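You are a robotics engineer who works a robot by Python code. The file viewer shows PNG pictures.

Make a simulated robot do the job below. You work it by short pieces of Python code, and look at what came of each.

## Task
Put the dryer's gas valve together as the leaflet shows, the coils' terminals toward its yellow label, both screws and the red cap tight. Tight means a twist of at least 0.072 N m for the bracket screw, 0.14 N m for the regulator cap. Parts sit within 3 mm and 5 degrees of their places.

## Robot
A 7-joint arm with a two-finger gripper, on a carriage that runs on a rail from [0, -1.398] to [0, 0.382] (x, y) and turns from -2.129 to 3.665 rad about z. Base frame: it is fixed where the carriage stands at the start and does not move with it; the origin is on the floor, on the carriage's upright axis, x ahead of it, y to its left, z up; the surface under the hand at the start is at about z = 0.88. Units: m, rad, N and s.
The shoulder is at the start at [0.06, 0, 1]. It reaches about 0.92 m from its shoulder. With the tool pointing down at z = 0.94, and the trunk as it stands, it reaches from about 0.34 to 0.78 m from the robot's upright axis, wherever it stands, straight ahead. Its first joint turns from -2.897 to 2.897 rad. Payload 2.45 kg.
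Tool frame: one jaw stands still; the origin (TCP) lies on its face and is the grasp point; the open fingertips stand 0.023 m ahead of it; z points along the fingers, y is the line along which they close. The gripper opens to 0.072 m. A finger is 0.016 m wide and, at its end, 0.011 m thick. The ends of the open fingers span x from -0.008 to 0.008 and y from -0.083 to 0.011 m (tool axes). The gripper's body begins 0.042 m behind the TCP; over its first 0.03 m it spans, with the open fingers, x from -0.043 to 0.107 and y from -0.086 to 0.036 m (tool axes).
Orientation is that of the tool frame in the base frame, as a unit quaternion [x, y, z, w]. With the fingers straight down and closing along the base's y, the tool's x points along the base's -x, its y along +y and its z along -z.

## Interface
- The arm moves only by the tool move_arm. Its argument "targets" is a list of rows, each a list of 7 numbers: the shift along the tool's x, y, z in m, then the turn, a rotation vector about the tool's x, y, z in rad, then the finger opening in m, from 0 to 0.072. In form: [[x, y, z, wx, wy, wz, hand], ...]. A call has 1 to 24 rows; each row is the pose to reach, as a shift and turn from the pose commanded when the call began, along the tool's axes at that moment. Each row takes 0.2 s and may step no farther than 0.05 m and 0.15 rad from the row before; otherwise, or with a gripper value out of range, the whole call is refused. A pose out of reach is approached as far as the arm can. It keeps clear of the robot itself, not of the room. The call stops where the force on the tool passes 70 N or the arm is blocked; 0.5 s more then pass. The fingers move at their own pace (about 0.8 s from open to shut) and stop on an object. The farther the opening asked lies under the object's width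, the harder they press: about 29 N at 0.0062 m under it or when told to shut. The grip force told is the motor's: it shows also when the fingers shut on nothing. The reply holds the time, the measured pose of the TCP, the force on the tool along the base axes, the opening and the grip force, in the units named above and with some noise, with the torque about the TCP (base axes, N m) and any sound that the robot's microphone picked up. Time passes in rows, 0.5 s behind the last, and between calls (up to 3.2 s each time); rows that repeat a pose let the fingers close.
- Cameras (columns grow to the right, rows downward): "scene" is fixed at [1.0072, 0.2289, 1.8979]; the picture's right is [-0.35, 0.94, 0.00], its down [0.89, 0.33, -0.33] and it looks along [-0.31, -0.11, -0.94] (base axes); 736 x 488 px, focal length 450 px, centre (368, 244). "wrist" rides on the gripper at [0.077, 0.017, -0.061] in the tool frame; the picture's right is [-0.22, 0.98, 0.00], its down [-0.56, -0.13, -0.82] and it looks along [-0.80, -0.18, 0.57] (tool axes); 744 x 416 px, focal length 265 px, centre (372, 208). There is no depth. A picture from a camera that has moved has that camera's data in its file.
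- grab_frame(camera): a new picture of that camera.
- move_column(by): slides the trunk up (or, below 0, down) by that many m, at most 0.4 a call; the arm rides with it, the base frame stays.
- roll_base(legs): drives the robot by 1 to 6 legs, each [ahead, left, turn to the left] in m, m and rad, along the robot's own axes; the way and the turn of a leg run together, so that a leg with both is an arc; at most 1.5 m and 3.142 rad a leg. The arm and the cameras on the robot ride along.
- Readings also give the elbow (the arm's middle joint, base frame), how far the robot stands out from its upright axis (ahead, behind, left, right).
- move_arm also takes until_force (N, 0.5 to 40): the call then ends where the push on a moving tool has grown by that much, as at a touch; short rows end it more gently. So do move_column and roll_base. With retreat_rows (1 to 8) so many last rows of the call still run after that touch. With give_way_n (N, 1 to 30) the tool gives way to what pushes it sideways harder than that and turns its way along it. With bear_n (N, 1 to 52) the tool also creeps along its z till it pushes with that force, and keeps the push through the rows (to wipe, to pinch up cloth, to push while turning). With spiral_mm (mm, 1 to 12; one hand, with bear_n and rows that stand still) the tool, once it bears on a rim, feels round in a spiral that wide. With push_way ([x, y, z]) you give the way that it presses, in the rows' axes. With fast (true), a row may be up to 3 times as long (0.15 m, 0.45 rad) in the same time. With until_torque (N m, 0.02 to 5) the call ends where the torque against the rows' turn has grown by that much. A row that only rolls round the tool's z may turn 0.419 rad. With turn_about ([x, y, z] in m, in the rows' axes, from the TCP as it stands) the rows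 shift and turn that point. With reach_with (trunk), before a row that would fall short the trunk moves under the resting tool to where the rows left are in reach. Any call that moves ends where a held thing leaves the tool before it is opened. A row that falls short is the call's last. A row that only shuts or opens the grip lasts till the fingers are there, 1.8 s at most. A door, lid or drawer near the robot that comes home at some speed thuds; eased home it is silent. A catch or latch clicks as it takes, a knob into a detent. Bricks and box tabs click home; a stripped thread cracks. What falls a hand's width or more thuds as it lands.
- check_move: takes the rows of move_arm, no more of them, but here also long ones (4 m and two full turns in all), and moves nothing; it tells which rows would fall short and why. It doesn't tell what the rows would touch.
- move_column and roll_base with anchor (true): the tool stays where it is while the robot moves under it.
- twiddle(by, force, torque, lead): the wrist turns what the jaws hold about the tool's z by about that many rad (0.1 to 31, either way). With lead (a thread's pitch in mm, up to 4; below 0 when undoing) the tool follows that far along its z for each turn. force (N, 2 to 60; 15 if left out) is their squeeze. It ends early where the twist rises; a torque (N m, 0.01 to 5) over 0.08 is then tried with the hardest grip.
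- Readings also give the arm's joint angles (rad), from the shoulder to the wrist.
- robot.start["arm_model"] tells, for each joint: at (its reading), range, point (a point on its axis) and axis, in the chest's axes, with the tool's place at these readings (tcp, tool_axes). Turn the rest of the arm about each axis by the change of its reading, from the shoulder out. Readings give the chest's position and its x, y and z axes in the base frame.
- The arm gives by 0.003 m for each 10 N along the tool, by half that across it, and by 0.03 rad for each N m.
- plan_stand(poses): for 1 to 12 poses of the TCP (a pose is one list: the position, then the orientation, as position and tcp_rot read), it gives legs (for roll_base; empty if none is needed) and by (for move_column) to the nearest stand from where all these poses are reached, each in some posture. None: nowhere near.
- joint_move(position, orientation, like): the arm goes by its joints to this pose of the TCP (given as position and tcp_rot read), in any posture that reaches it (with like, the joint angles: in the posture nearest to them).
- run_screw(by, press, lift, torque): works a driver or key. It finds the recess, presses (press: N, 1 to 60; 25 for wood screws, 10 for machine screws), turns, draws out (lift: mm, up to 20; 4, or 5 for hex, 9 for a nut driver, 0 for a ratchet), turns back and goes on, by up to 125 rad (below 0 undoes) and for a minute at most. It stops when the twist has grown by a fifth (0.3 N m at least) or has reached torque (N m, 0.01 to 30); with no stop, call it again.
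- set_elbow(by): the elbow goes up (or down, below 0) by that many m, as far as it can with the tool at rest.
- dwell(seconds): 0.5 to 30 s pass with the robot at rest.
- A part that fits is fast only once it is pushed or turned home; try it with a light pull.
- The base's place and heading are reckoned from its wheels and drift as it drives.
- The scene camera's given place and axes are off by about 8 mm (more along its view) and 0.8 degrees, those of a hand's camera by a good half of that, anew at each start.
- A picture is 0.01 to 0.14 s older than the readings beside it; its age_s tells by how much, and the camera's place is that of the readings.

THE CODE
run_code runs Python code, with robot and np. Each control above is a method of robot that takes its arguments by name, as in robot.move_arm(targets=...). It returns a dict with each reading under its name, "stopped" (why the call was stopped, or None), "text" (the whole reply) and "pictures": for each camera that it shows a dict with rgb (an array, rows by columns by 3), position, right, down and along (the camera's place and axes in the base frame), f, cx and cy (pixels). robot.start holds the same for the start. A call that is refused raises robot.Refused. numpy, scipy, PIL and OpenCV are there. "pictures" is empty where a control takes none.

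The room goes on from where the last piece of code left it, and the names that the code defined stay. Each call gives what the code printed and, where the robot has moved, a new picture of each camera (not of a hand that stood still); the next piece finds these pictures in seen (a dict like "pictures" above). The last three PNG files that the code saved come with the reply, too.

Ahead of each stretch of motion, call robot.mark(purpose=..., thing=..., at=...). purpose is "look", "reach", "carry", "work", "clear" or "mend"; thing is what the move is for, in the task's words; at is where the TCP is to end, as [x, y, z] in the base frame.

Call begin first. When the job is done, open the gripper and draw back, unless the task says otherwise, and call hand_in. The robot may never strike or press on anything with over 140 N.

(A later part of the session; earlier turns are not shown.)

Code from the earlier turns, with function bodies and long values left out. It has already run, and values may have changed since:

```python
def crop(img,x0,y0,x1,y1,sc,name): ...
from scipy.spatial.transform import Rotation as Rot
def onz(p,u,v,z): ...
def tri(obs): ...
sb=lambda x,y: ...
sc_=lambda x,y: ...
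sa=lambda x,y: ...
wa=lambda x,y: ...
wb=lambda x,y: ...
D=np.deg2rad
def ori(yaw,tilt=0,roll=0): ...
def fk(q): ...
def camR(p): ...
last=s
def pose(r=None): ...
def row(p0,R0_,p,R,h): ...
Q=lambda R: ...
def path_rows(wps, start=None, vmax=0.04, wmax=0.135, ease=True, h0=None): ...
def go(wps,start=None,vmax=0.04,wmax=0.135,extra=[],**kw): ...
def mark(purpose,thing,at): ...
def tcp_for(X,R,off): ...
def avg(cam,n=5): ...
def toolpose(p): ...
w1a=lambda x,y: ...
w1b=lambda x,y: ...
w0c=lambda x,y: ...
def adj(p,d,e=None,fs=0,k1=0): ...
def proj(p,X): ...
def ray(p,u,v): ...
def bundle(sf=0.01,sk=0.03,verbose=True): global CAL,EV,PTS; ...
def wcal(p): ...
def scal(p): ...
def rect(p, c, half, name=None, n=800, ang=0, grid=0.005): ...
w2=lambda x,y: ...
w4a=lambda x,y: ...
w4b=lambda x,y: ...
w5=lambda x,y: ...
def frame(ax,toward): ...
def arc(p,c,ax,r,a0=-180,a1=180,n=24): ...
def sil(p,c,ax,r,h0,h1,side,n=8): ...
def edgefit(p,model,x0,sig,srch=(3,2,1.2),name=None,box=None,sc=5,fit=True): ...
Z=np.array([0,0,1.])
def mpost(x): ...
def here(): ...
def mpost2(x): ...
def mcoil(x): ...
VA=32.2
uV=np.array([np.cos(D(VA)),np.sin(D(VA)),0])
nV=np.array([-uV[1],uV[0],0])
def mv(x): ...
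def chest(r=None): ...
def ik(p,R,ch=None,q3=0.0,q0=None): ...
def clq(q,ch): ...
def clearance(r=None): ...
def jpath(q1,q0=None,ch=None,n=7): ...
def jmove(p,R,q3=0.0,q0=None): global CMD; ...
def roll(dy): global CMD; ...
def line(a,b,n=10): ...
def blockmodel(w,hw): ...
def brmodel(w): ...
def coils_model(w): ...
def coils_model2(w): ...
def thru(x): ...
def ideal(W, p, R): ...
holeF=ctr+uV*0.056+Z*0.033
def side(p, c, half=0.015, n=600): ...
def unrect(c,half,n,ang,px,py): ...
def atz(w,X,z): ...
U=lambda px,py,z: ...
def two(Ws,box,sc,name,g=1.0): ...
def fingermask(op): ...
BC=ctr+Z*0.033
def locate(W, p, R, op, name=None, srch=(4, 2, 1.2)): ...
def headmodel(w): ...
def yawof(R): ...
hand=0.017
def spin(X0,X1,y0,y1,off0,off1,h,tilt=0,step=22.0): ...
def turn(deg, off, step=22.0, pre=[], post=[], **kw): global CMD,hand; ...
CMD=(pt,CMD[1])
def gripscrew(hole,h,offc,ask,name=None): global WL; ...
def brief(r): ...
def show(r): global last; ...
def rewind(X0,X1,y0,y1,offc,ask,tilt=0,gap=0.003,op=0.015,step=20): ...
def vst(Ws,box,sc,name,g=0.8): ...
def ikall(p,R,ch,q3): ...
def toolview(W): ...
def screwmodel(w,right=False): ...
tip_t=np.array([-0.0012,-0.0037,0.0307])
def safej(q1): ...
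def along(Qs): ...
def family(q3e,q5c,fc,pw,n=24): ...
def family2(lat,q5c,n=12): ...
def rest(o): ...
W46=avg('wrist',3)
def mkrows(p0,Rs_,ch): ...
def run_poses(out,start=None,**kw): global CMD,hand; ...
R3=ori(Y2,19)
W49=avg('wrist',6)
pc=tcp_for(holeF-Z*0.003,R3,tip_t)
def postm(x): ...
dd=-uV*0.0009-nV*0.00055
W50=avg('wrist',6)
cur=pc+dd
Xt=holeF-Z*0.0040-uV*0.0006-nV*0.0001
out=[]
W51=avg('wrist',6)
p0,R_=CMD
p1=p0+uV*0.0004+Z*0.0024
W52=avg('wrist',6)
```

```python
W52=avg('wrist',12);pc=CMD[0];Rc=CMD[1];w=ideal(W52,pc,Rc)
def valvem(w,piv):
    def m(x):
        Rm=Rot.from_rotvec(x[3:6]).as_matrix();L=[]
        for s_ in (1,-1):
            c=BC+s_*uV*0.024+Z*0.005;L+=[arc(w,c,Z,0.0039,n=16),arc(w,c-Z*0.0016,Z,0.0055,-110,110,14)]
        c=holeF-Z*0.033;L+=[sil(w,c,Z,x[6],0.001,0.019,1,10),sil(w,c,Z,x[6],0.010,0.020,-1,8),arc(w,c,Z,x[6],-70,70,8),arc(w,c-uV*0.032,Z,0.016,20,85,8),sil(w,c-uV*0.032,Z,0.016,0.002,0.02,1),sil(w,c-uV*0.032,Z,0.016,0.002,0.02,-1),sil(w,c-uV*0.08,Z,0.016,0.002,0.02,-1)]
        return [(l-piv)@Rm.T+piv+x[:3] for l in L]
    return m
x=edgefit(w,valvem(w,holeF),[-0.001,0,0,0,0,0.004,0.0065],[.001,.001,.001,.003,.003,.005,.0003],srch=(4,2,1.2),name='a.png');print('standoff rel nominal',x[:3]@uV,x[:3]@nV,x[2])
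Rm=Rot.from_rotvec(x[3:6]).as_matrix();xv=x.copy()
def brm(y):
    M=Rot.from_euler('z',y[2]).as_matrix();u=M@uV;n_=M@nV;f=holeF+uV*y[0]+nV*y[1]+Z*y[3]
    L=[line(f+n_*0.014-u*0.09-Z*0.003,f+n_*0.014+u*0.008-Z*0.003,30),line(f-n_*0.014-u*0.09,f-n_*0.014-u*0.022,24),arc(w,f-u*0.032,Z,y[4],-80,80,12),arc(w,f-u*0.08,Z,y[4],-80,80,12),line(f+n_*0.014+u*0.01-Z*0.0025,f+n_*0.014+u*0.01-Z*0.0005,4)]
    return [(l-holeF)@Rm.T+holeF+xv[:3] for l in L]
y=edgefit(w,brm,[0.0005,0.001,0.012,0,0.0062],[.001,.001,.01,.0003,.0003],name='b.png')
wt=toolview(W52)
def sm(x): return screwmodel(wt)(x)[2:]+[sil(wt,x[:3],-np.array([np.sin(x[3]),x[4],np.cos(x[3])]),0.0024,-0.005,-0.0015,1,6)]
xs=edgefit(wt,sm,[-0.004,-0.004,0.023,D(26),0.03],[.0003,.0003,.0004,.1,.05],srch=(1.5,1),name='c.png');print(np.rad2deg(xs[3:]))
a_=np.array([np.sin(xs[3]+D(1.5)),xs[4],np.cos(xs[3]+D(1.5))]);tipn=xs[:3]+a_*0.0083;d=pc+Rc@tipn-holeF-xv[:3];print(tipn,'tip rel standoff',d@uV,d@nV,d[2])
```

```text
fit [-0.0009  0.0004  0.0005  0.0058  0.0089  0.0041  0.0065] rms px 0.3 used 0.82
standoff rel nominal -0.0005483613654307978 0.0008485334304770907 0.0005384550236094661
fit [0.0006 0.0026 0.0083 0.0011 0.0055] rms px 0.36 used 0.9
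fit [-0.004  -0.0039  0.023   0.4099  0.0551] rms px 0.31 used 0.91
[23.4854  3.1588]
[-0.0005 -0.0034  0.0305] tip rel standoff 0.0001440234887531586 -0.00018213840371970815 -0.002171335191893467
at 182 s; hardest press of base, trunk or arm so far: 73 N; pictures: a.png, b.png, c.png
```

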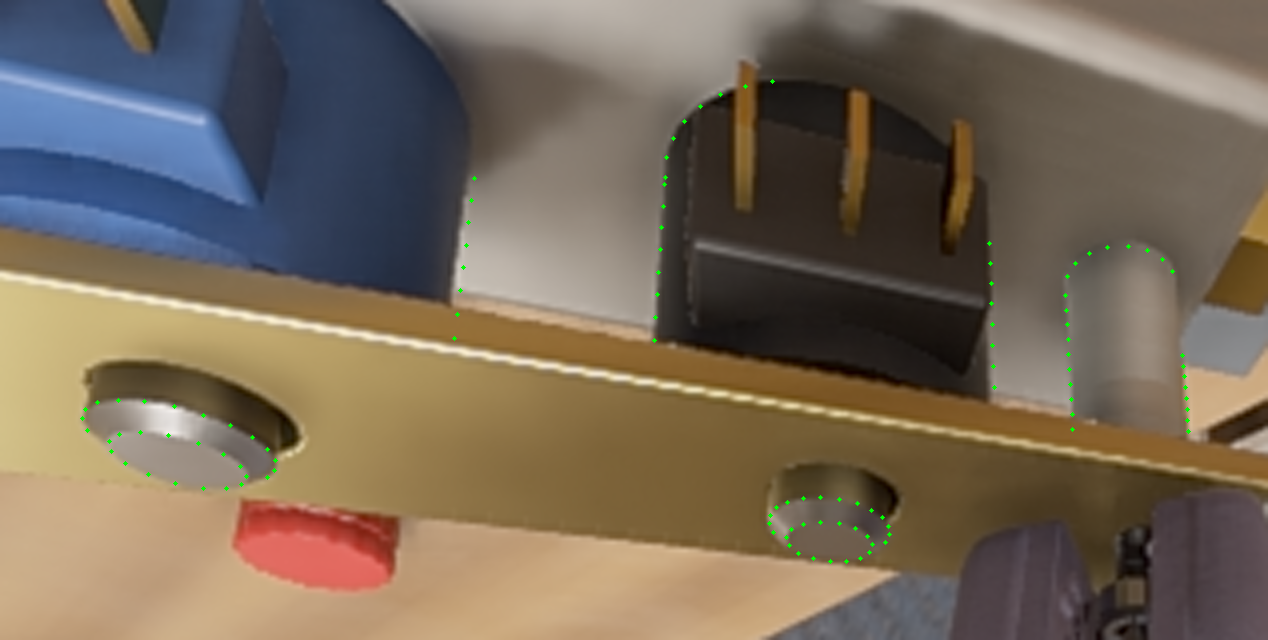

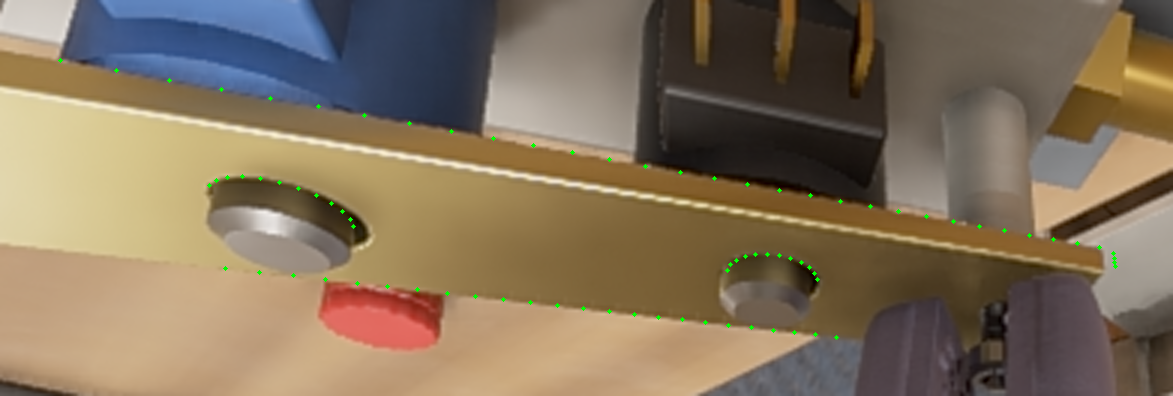

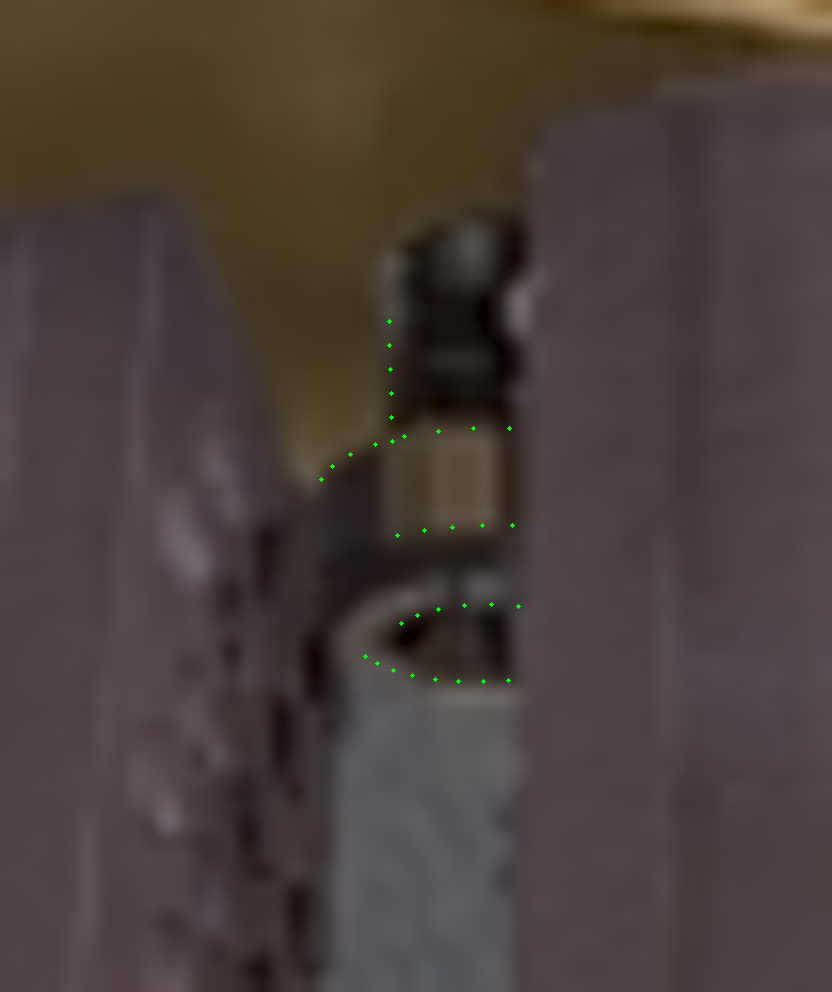

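```python
pa=pc+nV*0.0003-uV*0.0002
mark('mend','second screw',pa-Z*0.002)
r=run_poses([(pa-Z*h,Rc,hand) for h in (0.0003,0.0009,0.0015,0.0021,0.0027,0.0033,0.0039,0.0045)],start=CMD,until_force=2.5)
W53=avg('wrist',6);print(toolpose(W53)[0])
w=ideal(W53,pa-Z*0.0015,Rc);x=edgefit(w,valvem(w,holeF),xv,[.001,.001,.001,.002,.002,.002,.0001],srch=(4,2,1.2))
d=pa-Z*0.0015+Rc@tip_t-holeF-x[:3];print('tip rel standoff',d@uV,d@nV,d[2],'corner',(pa-Z*0.0015+Rc@[0.008,0,0.023]-holeF-x[:3])[2])
PC=pa-Z*0.0015-x[:3]
r=run_poses([(PC,Rc,0.013),(PC+Rc[:,1]*0.002+Z*0.0005,Rc,0.013)],start=(PC,Rc))
W54=avg('wrist',8)
two([W51,W53,W54],(328,120,378,185),10,'a.png',0.55)
```

```text
p [0.8003, 0.3942, 0.9848] F [0.5, 0.3, 0.0] M [0.02, 0.01, -0.02] g 0.0081 22.1 q3 -0.143 q7 0.264 cl 0.045 ["stopped in row 7: the force on the tool changed by as much as was asked; the commanded pose now lies on the row's line, as far along as the tool got"]
STOPPED
[0.8013 0.3959 0.9852]
fit [-0.0008 -0.     -0.0001  0.0057  0.0105  0.0024  0.0065] rms px 0.33 used 0.86
tip rel standoff 0.00030047715532493705 -0.0002276858813966234 -0.0030165507156114852 corner 0.0011707656608475974
  p [0.801, 0.3966, 0.9857] F [-0.2, 0.0, 0.7] M [0.0, 0.01, -0.02] g 0.0126 0.0 q3 -0.145 q7 0.265 cl 0.044 []
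at 185 s; hardest press of base, trunk or arm so far: 73 N; pictures: scene, wrist, a.png
```

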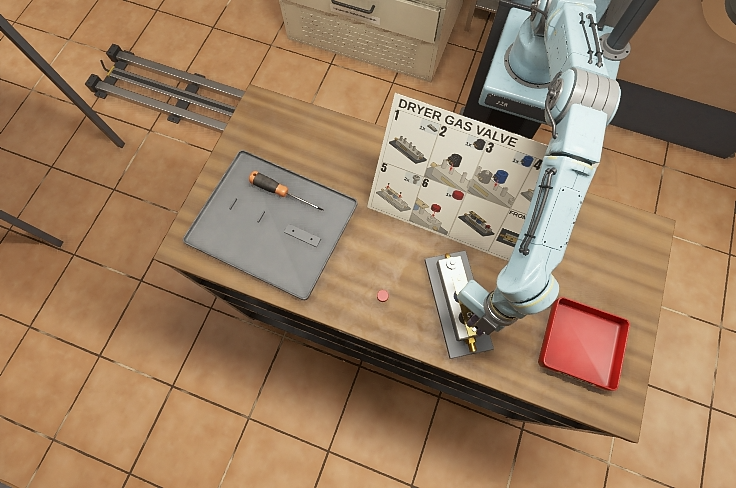

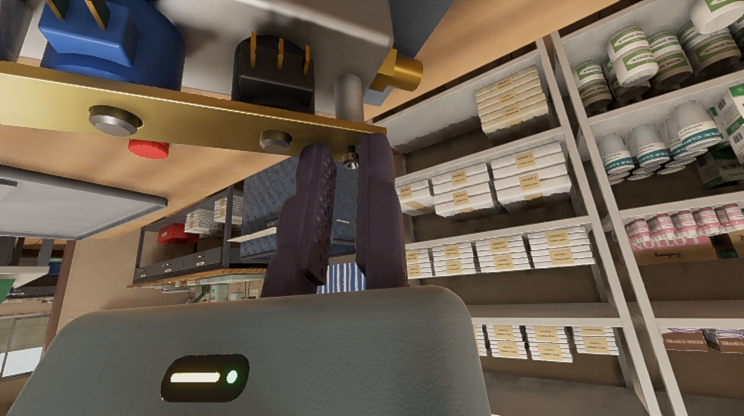

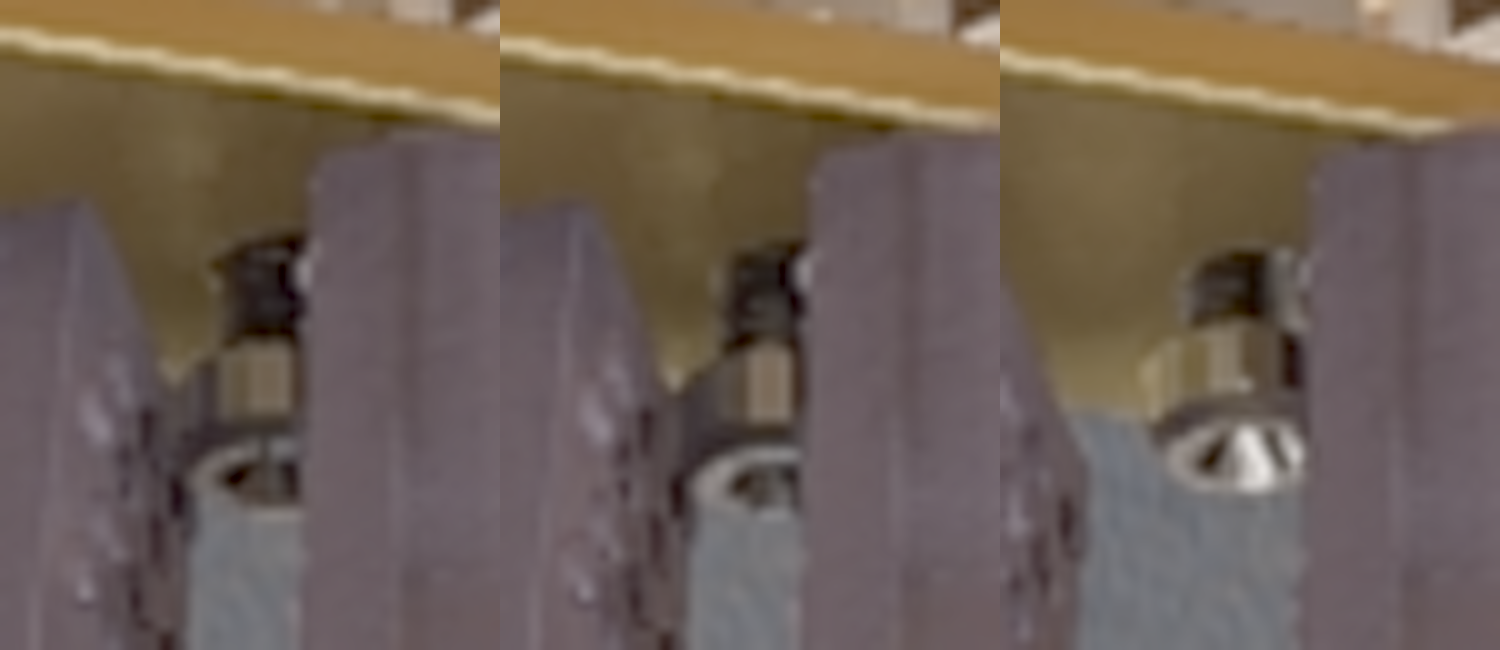

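```python
import inspect
print(CMD[0], yawof(CMD[1]), hand)
```

```text
[0.8016 0.3975 0.985 ] -22.0 0.013
at 185 s; hardest press of base, trunk or arm so far: 73 N; pictures: none, as the robot has not moved
```

```python
W55=avg('wrist',6); S55=avg('scene',4)
crop(W55['rgb'],0,0,744,416,1.8,'a.png')
crop(W55['rgb'],290,150,450,270,7,'b.png')
crop(S55['rgb'],330,150,530,330,5,'c.png')
print(pose(), last['text'])
```

```text
(array([0.801 , 0.3966, 0.9857]), array([[-0.8715,  0.3768,  0.3138],
       [ 0.3538,  0.9263, -0.1296],
       [-0.3395, -0.0019, -0.9406]])) t: 185.3
position: [0.801, 0.3966, 0.9857]
tcp_rot: [0.189, 0.967, -0.034, 0.169]
force: [-0.2, 0.0, 0.7]
moment: [0.0, 0.01, -0.02]
grip_width: 0.0126
grip_force: 0.0
joint angles: [-0.154, 1.089, -0.145, 0.909, -0.311, 0.984, 0.265]
elbow: [0.4348, 0.4041, 1.2523]
joints allow a turn about the tool's z of: [3.316, -3.491]
trunk travel left (down, up): [-0.582, 0.008]
robot x, y, heading: [-0.001, 0.3498, 0.015]
stands out: [0.83, 0.228, 0.245, 1.957]
chest position: [-0.0001, 0.3492, 1.0995]
chest axes: [[1.0, 0.0062, 0.0], [-0.0062, 1.0, 0.0], [0.0, 0.0, 1.0]]
hardest press of base, trunk or arm so far: 73 N
stops so far: 1
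at 185 s; hardest press of base, trunk or arm so far: 73 N; pictures: a.png, b.png, c.png
```

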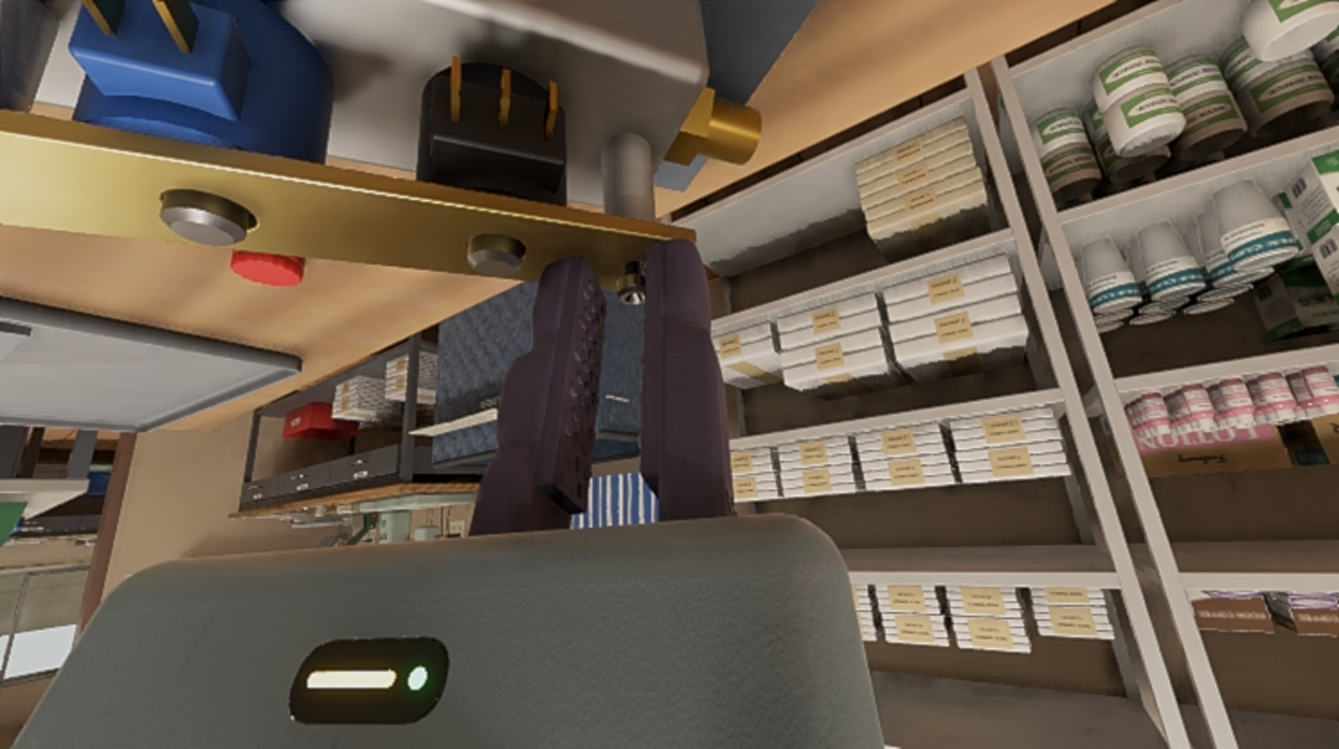

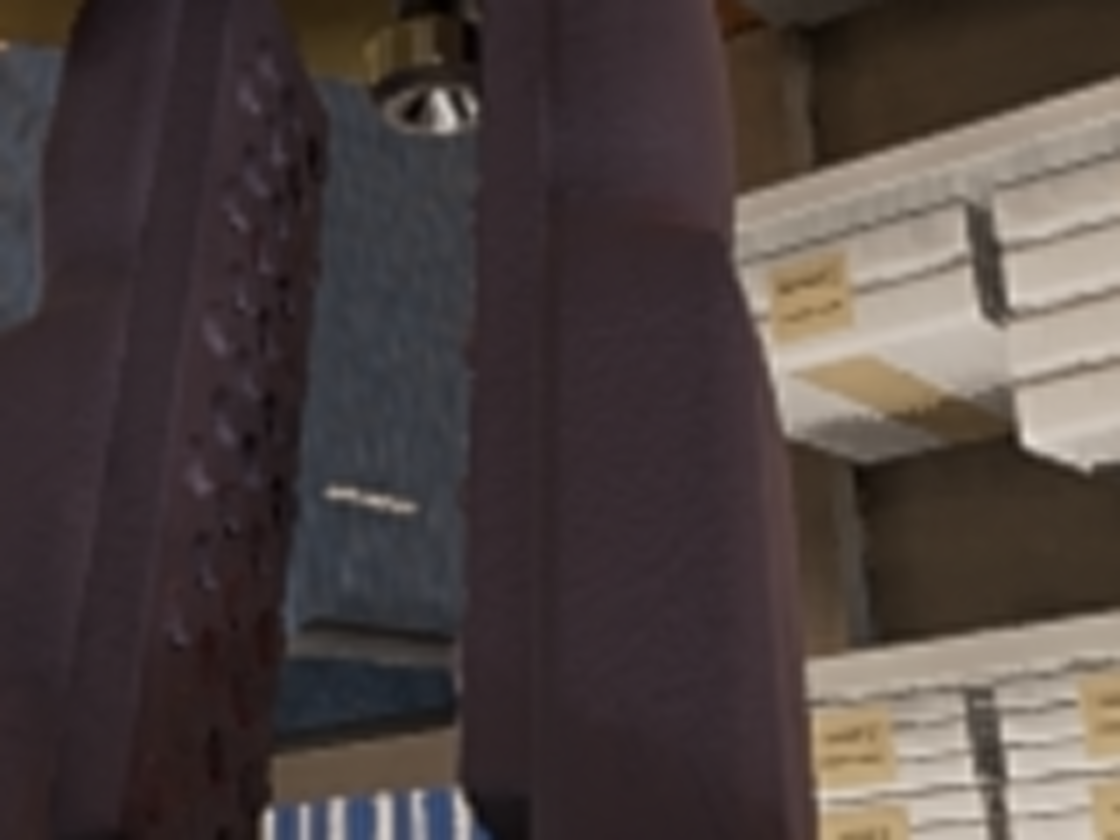

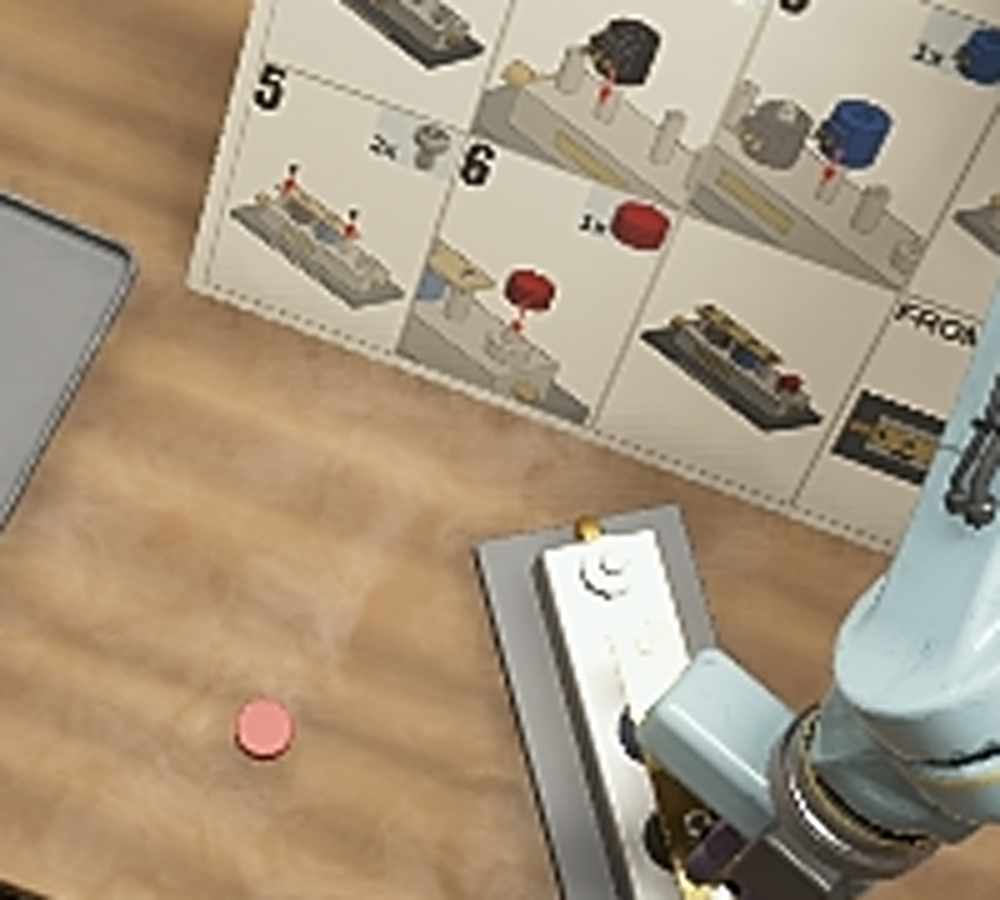

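```python
Rm_=pose()[1]
w=ideal(W55,CMD[0],Rm_)
piv=CMD[0]+Rm_@[0,0,0.023]
x=edgefit(w,valvem(w,piv),[0,0,0,0,0,0,0.006],[.001,.001,.001,.002,.002,.003,.0003],name='a.png')
P55=CMD[0]-x[:3];print(P55)
w=ideal(W55,P55,Rm_)
def scm(w):
    return lambda x:[arc(w,x[:3],Z,0.00445,-80,30,8),sil(w,x[:3],Z,0.00445,0.0003,0.0024,-1,4),sil(w,x[:3],Z,0.00445,0.0003,0.0024,1,4),arc(w,x[:3]+Z*0.0042,Z,0.0035,n=16),arc(w,x[:3]+Z*0.0027,Z,0.00445,-80,30,8),arc(w,np.array([x[0],x[1],0.959]),Z,0.0035,n=16)]
edgefit(w,scm(w),holeF+Z*0.0039,None,name='b.png',box=(325,130,385,180),sc=18,fit=False)
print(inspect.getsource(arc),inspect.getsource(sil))
```

```text
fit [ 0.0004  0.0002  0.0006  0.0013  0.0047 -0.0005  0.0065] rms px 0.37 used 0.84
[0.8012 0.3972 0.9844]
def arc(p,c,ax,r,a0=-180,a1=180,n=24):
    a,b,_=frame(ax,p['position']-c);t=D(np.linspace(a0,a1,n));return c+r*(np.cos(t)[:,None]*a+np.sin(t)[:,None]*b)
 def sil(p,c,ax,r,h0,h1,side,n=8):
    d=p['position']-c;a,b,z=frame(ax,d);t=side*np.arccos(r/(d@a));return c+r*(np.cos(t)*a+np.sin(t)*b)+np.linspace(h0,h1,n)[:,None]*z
at 185 s; hardest press of base, trunk or arm so far: 73 N; pictures: a.png, b.png
```

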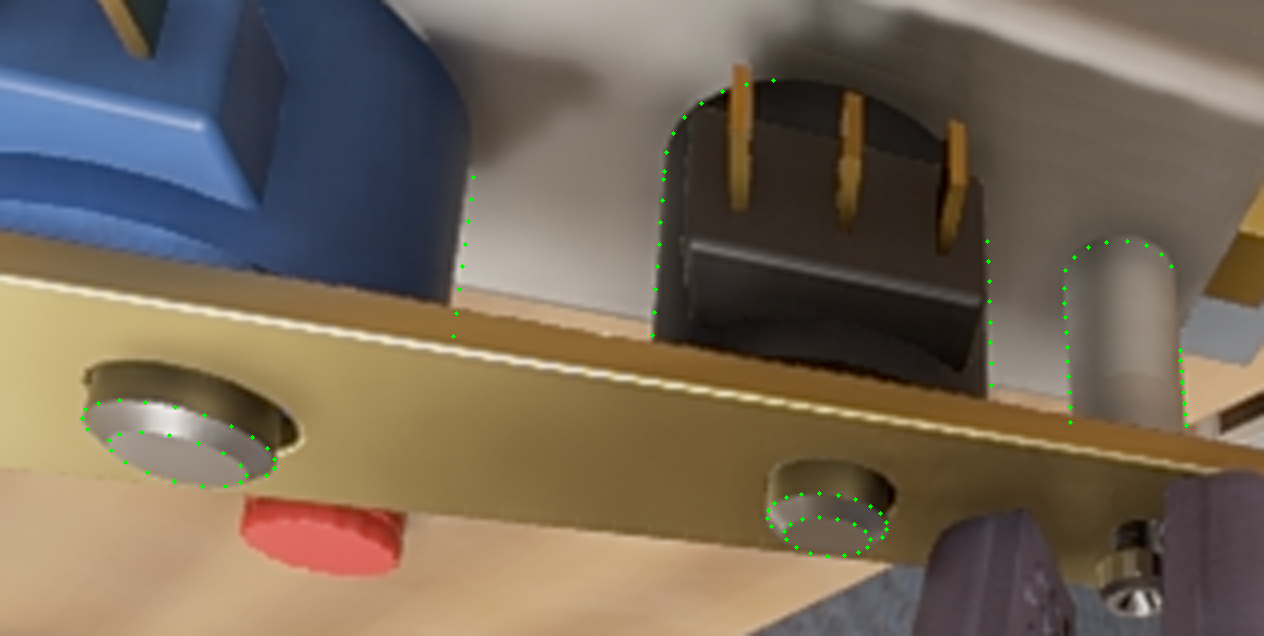

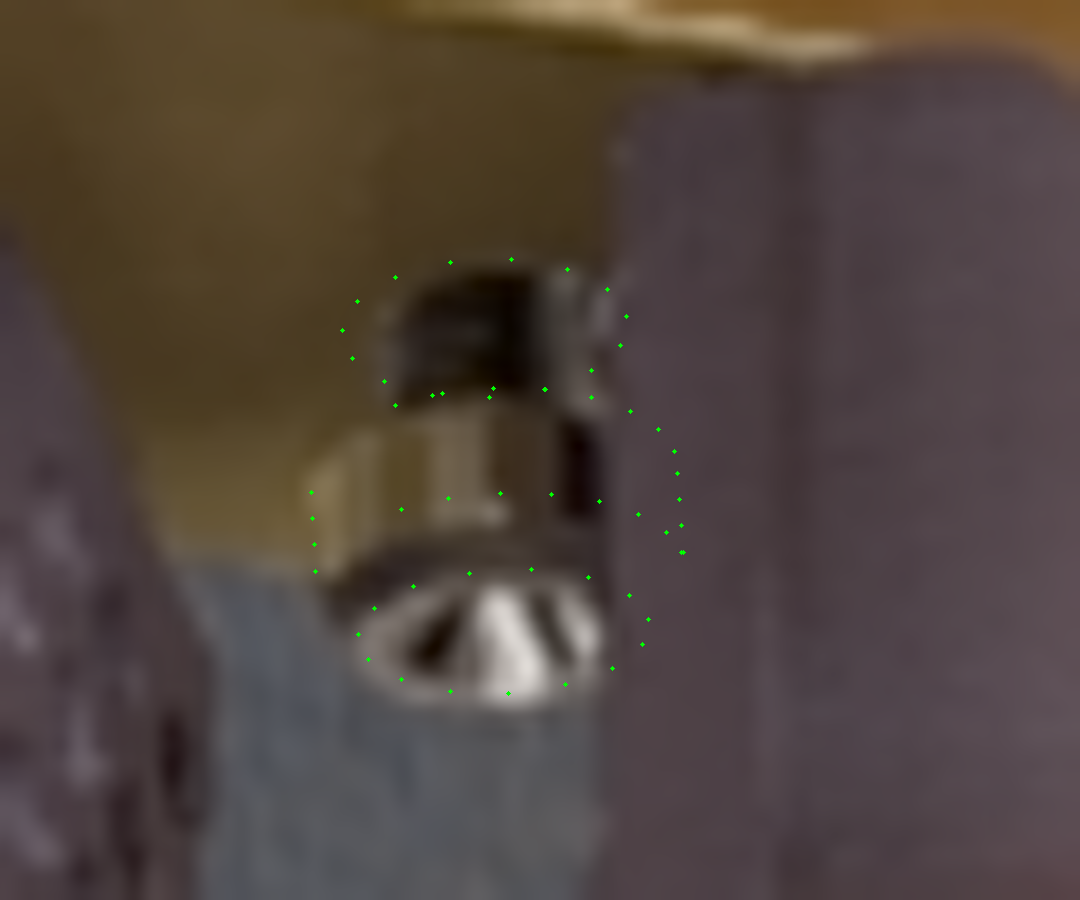

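```python
TL=28.0
def offs(s,y=-0.0042,t=None):
    t=D(TL if t is None else t);return np.array([0.008-s*np.cos(t),y,0.023+s*np.sin(t)])
def swing(X0,X1,y0,y1,t0,t1,o0,o1,op,step=20):
    n_=max(1,int(np.ceil(abs(y1-y0)/step)));o=[]
    for f in np.linspace(0,1,n_+1)[1:]:
        R_=ori(y0+(y1-y0)*f,t0+(t1-t0)*min(1,f*1.5));o.append((tcp_for(X0+(X1-X0)*f,R_,o0+(o1-o0)*min(1,f*1.5)),R_,op))
    return o
CMD=((CMD[0]+P55)/2,CMD[1])
AF=holeF.copy()
X0=AF+Z*0.0015;o0=CMD[1].T@(X0-CMD[0]);print(o0,(CMD[0]+CMD[1]@[0.008,0,0.023])[2])
out=swing(X0,AF+Z*0.0018,-22,50,19.5,TL,o0,offs(0.003,-0.0075),0.016,step=8)
q=np.array(last['joint angles'])
for o in out:
    q,e=ik(o[0],o[1],q3=-0.145+0.47*D(yawof(o[1])+22),q0=q);print(round(yawof(o[1])),q.round(2),round(e,4),clq(q,chest()),(o[0]+o[1]@[0.008,0,0.023])[2].round(4),(o[0]+o[1]@[0.107,0,-0.042])[2].round(4))
print(robot.check_move(targets=mkrows(*CMD,out))['text'])
```

```text
[-0.0024 -0.0056  0.0266] 0.9603835994720963
-14 [-0.13  1.07 -0.08  0.96 -0.31  0.9   0.15] 0.0 0.052 0.9603 0.9856
-6 [-0.08  1.04 -0.01  1.01 -0.3   0.82  0.03] 0.0 0.058 0.9602 0.9827
2 [-0.04  1.03  0.05  1.05 -0.28  0.75 -0.11] 0.0 0.062 0.9602 0.9799
10 [ 0.01  1.02  0.12  1.08 -0.25  0.71 -0.28] 0.0 0.063 0.9603 0.9771
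18 [ 0.06  1.02  0.18  1.09 -0.21  0.68 -0.46] 0.0 0.063 0.9605 0.9743
26 [ 0.11  1.03  0.25  1.09 -0.17  0.69 -0.66] 0.0 0.06 0.9607 0.9716
34 [ 0.15  1.06  0.31  1.05 -0.18  0.76 -0.85] 0.0 0.054 0.9607 0.9716
42 [ 0.19  1.09  0.38  1.   -0.21  0.85 -1.02] 0.0 0.045 0.9608 0.9717
50 [ 0.21  1.13  0.45  0.94 -0.27  0.96 -1.19] 0.0 0.034 0.9608 0.9717
every row is in reach
at 185 s; hardest press of base, trunk or arm so far: 73 N; pictures: scene, wrist
```

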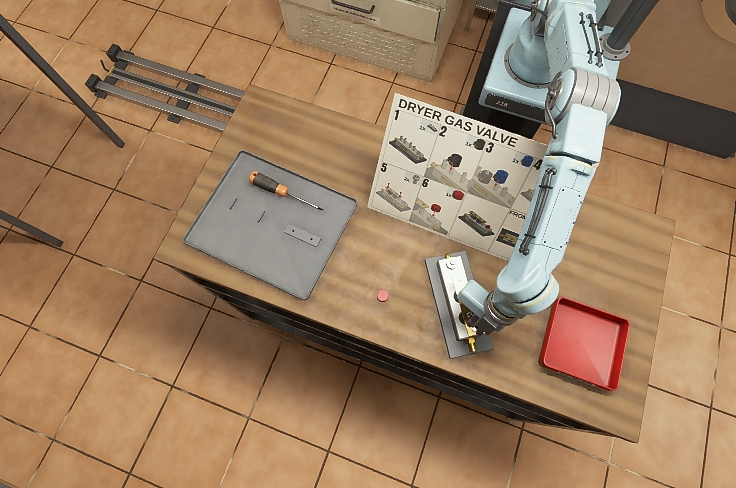

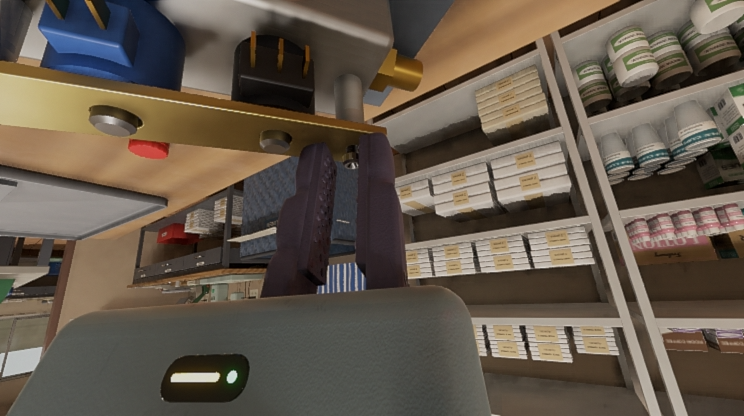

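```python
mark('reach','far bracket screw',out[-1][0])
r=run_poses(out,start=CMD)
print(CMD[0],clearance())
W56=avg('wrist',5)
crop(W56['rgb'],0,0,744,416,1.8,'a.png')
w=ideal(W56,CMD[0],pose()[1])
edgefit(w,scm(w),holeF+Z*0.0042,None,name='b.png',box=(305,110,395,180),sc=13,fit=False)
```

```text
p [0.8003, 0.387, 0.9853] F [0.1, -0.5, 1.2] M [0.01, -0.03, -0.05] g 0.0161 0.1 q3 0.552 q7 -1.121 cl 0.03 []
[0.7996 0.3876 0.9849] 0.03
at 188 s; hardest press of base, trunk or arm so far: 73 N; pictures: scene, wrist, a.png, b.png
```

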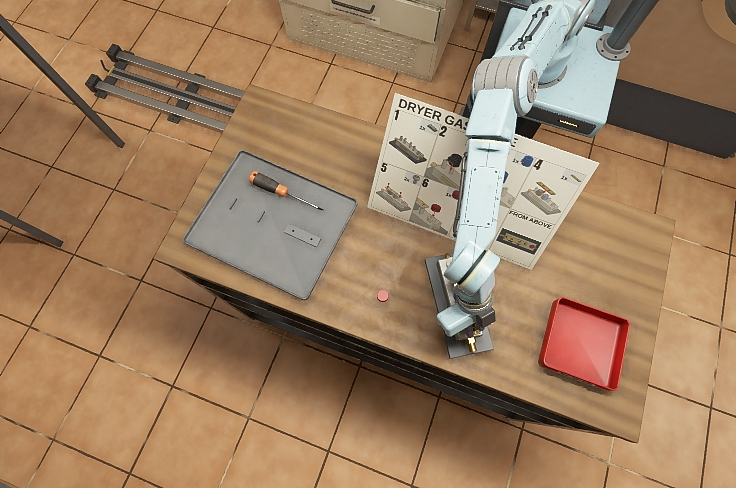

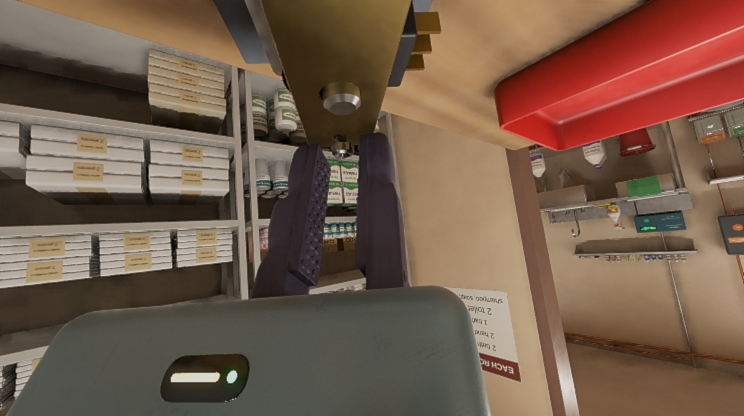

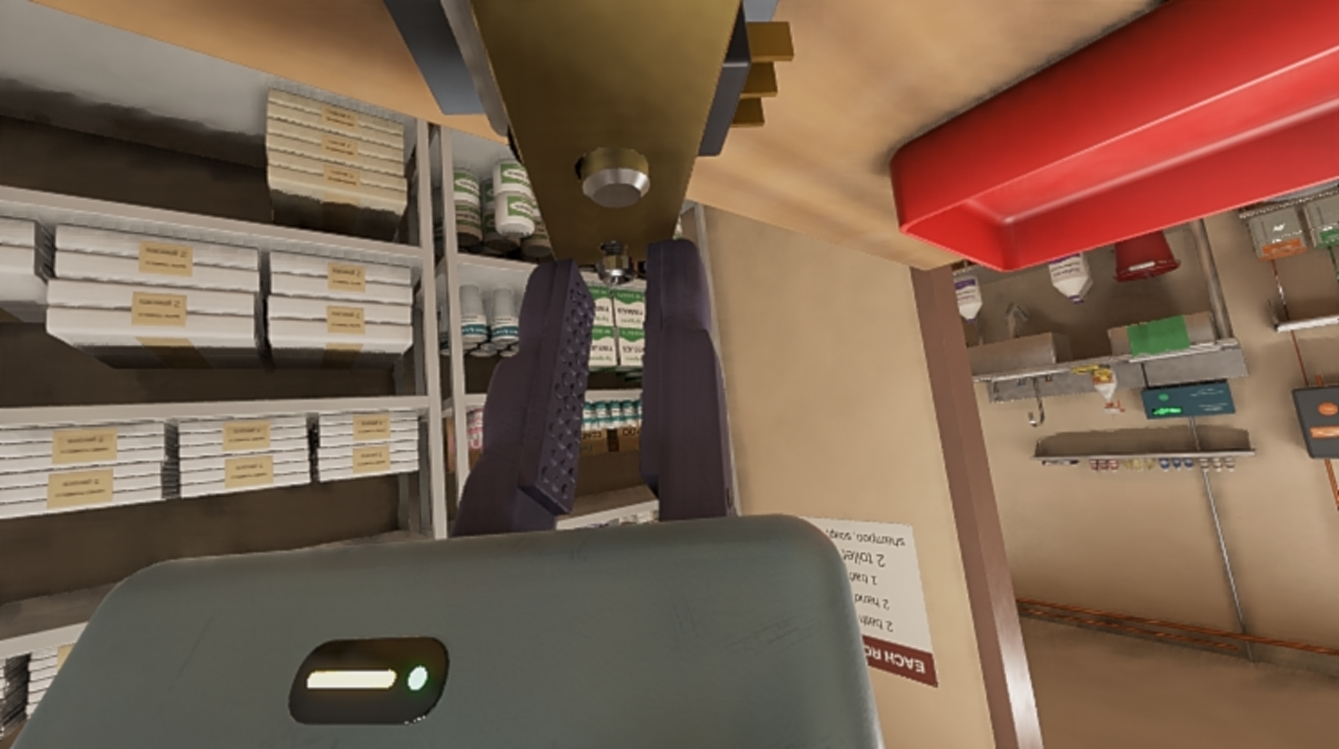

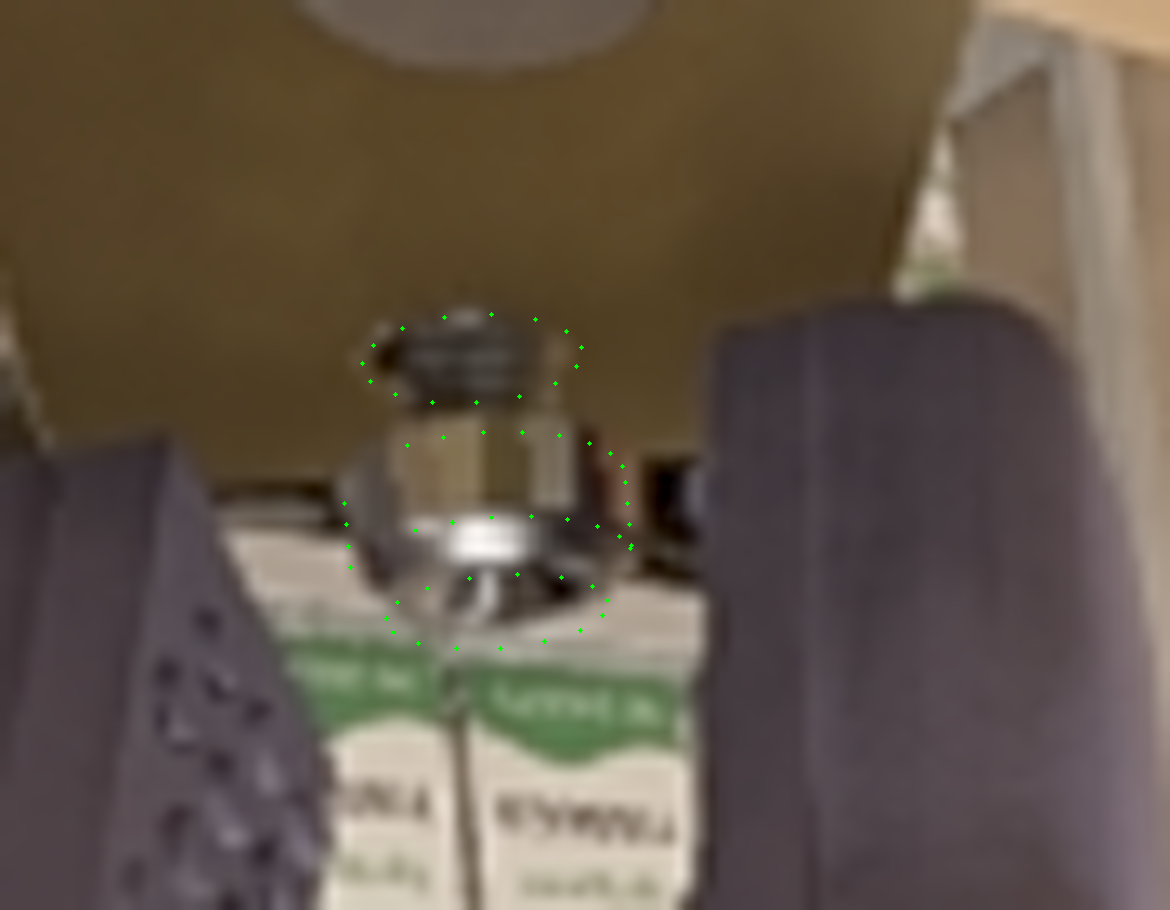

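```python
def stroke(deg,off,dz=0.0,step=15.0,push=0.0,**kw):
    # turn about the upright through tool point off, sinking by push at once and by dz along the way
    global CMD
    p0,Rs_=CMD;ax=Rs_.T@Z;n_=max(1,int(np.ceil(abs(deg)/step-1e-9)))
    rows=[[*[float(v) for v in -ax*(push+dz*f)],*[float(v) for v in ax*D(deg)*f],hand] for f in np.linspace(0,1,n_+1)[1:]]
    r=robot.move_arm(targets=rows,turn_about=[float(v) for v in off],**kw);show(r)
    d=deg
    if r['stopped']:
        d=(yawof(pose()[1])-yawof(Rs_)-deg/2+180)%360-180+deg/2;print('STOPPED after',d,r['stopped'])
    X=p0+Rs_@np.array(off)-Z*(push+dz*d/deg);Rn=Rot.from_euler('z',D(d)).as_matrix()@Rs_;CMD=(X-Rn@np.array(off),Rn);return r
oc=offs(0.003);R_=CMD[1];pg=tcp_for(AF+Z*0.0018,R_,oc)
mark('work','far bracket screw',pg)
r=run_poses([(pg,R_,0.016),(pg,R_,0.0055)],start=CMD)
W57=avg('wrist',3)
if r['grip_width']>0.007:
    r=stroke(-90,oc,dz=0.0002,push=0.0004,step=8.2,until_torque=0.1)
W58=avg('wrist',3)
two([W56,W57,W58],(315,115,385,175),7,'a.png',0.75)
```

```text
p [0.8029, 0.386, 0.9858] F [0.3, 0.1, 2.2] M [0.02, -0.05, 0.01] g 0.0078 18.6 q3 0.55 q7 -1.127 cl 0.027 []
  p [0.8077, 0.3951, 0.9865] F [2.3, -0.8, 2.3] M [-0.02, -0.01, 0.01] g 0.0078 19.0 q3 -0.419 q7 0.632 cl 0.03 []
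at 191 s; hardest press of base, trunk or arm so far: 73 N; pictures: scene, wrist, a.png
```

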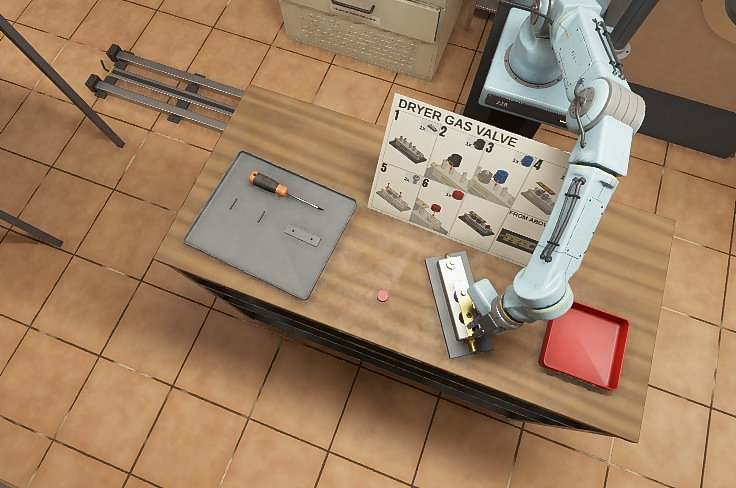

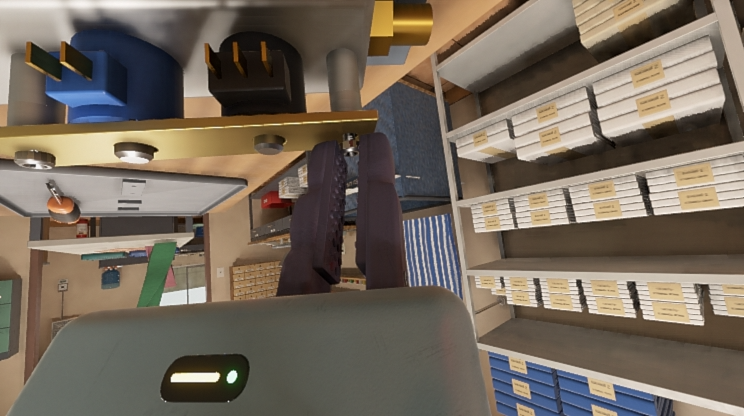

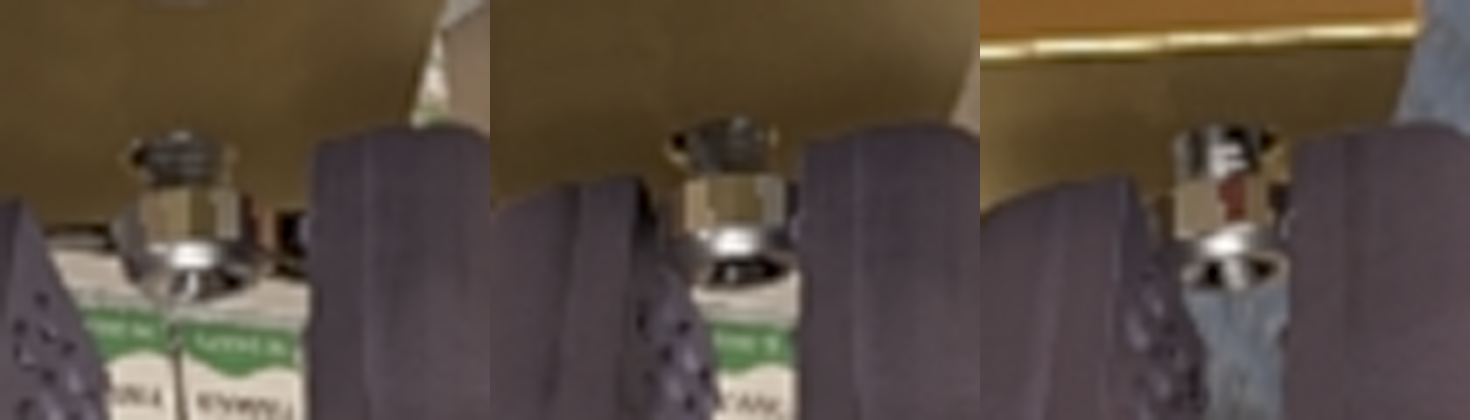

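```python
p_=CMD[0]+Z*0.0014
r=run_poses([(p_,CMD[1],hand)]*3,start=CMD)
W59=avg('wrist',3)
two([W58,W59],(315,115,385,175),9,'a.png',0.75)
```

```text
p [0.8078, 0.3951, 0.9865] F [-1.9, -2.8, 1.0] M [-0.07, 0.03, -0.02] g 0.0078 19.0 q3 -0.419 q7 0.63 cl 0.03 ['mean force: [-1.26, -2.73, 1.65]']
at 192 s; hardest press of base, trunk or arm so far: 73 N; pictures: scene, wrist, a.png
```

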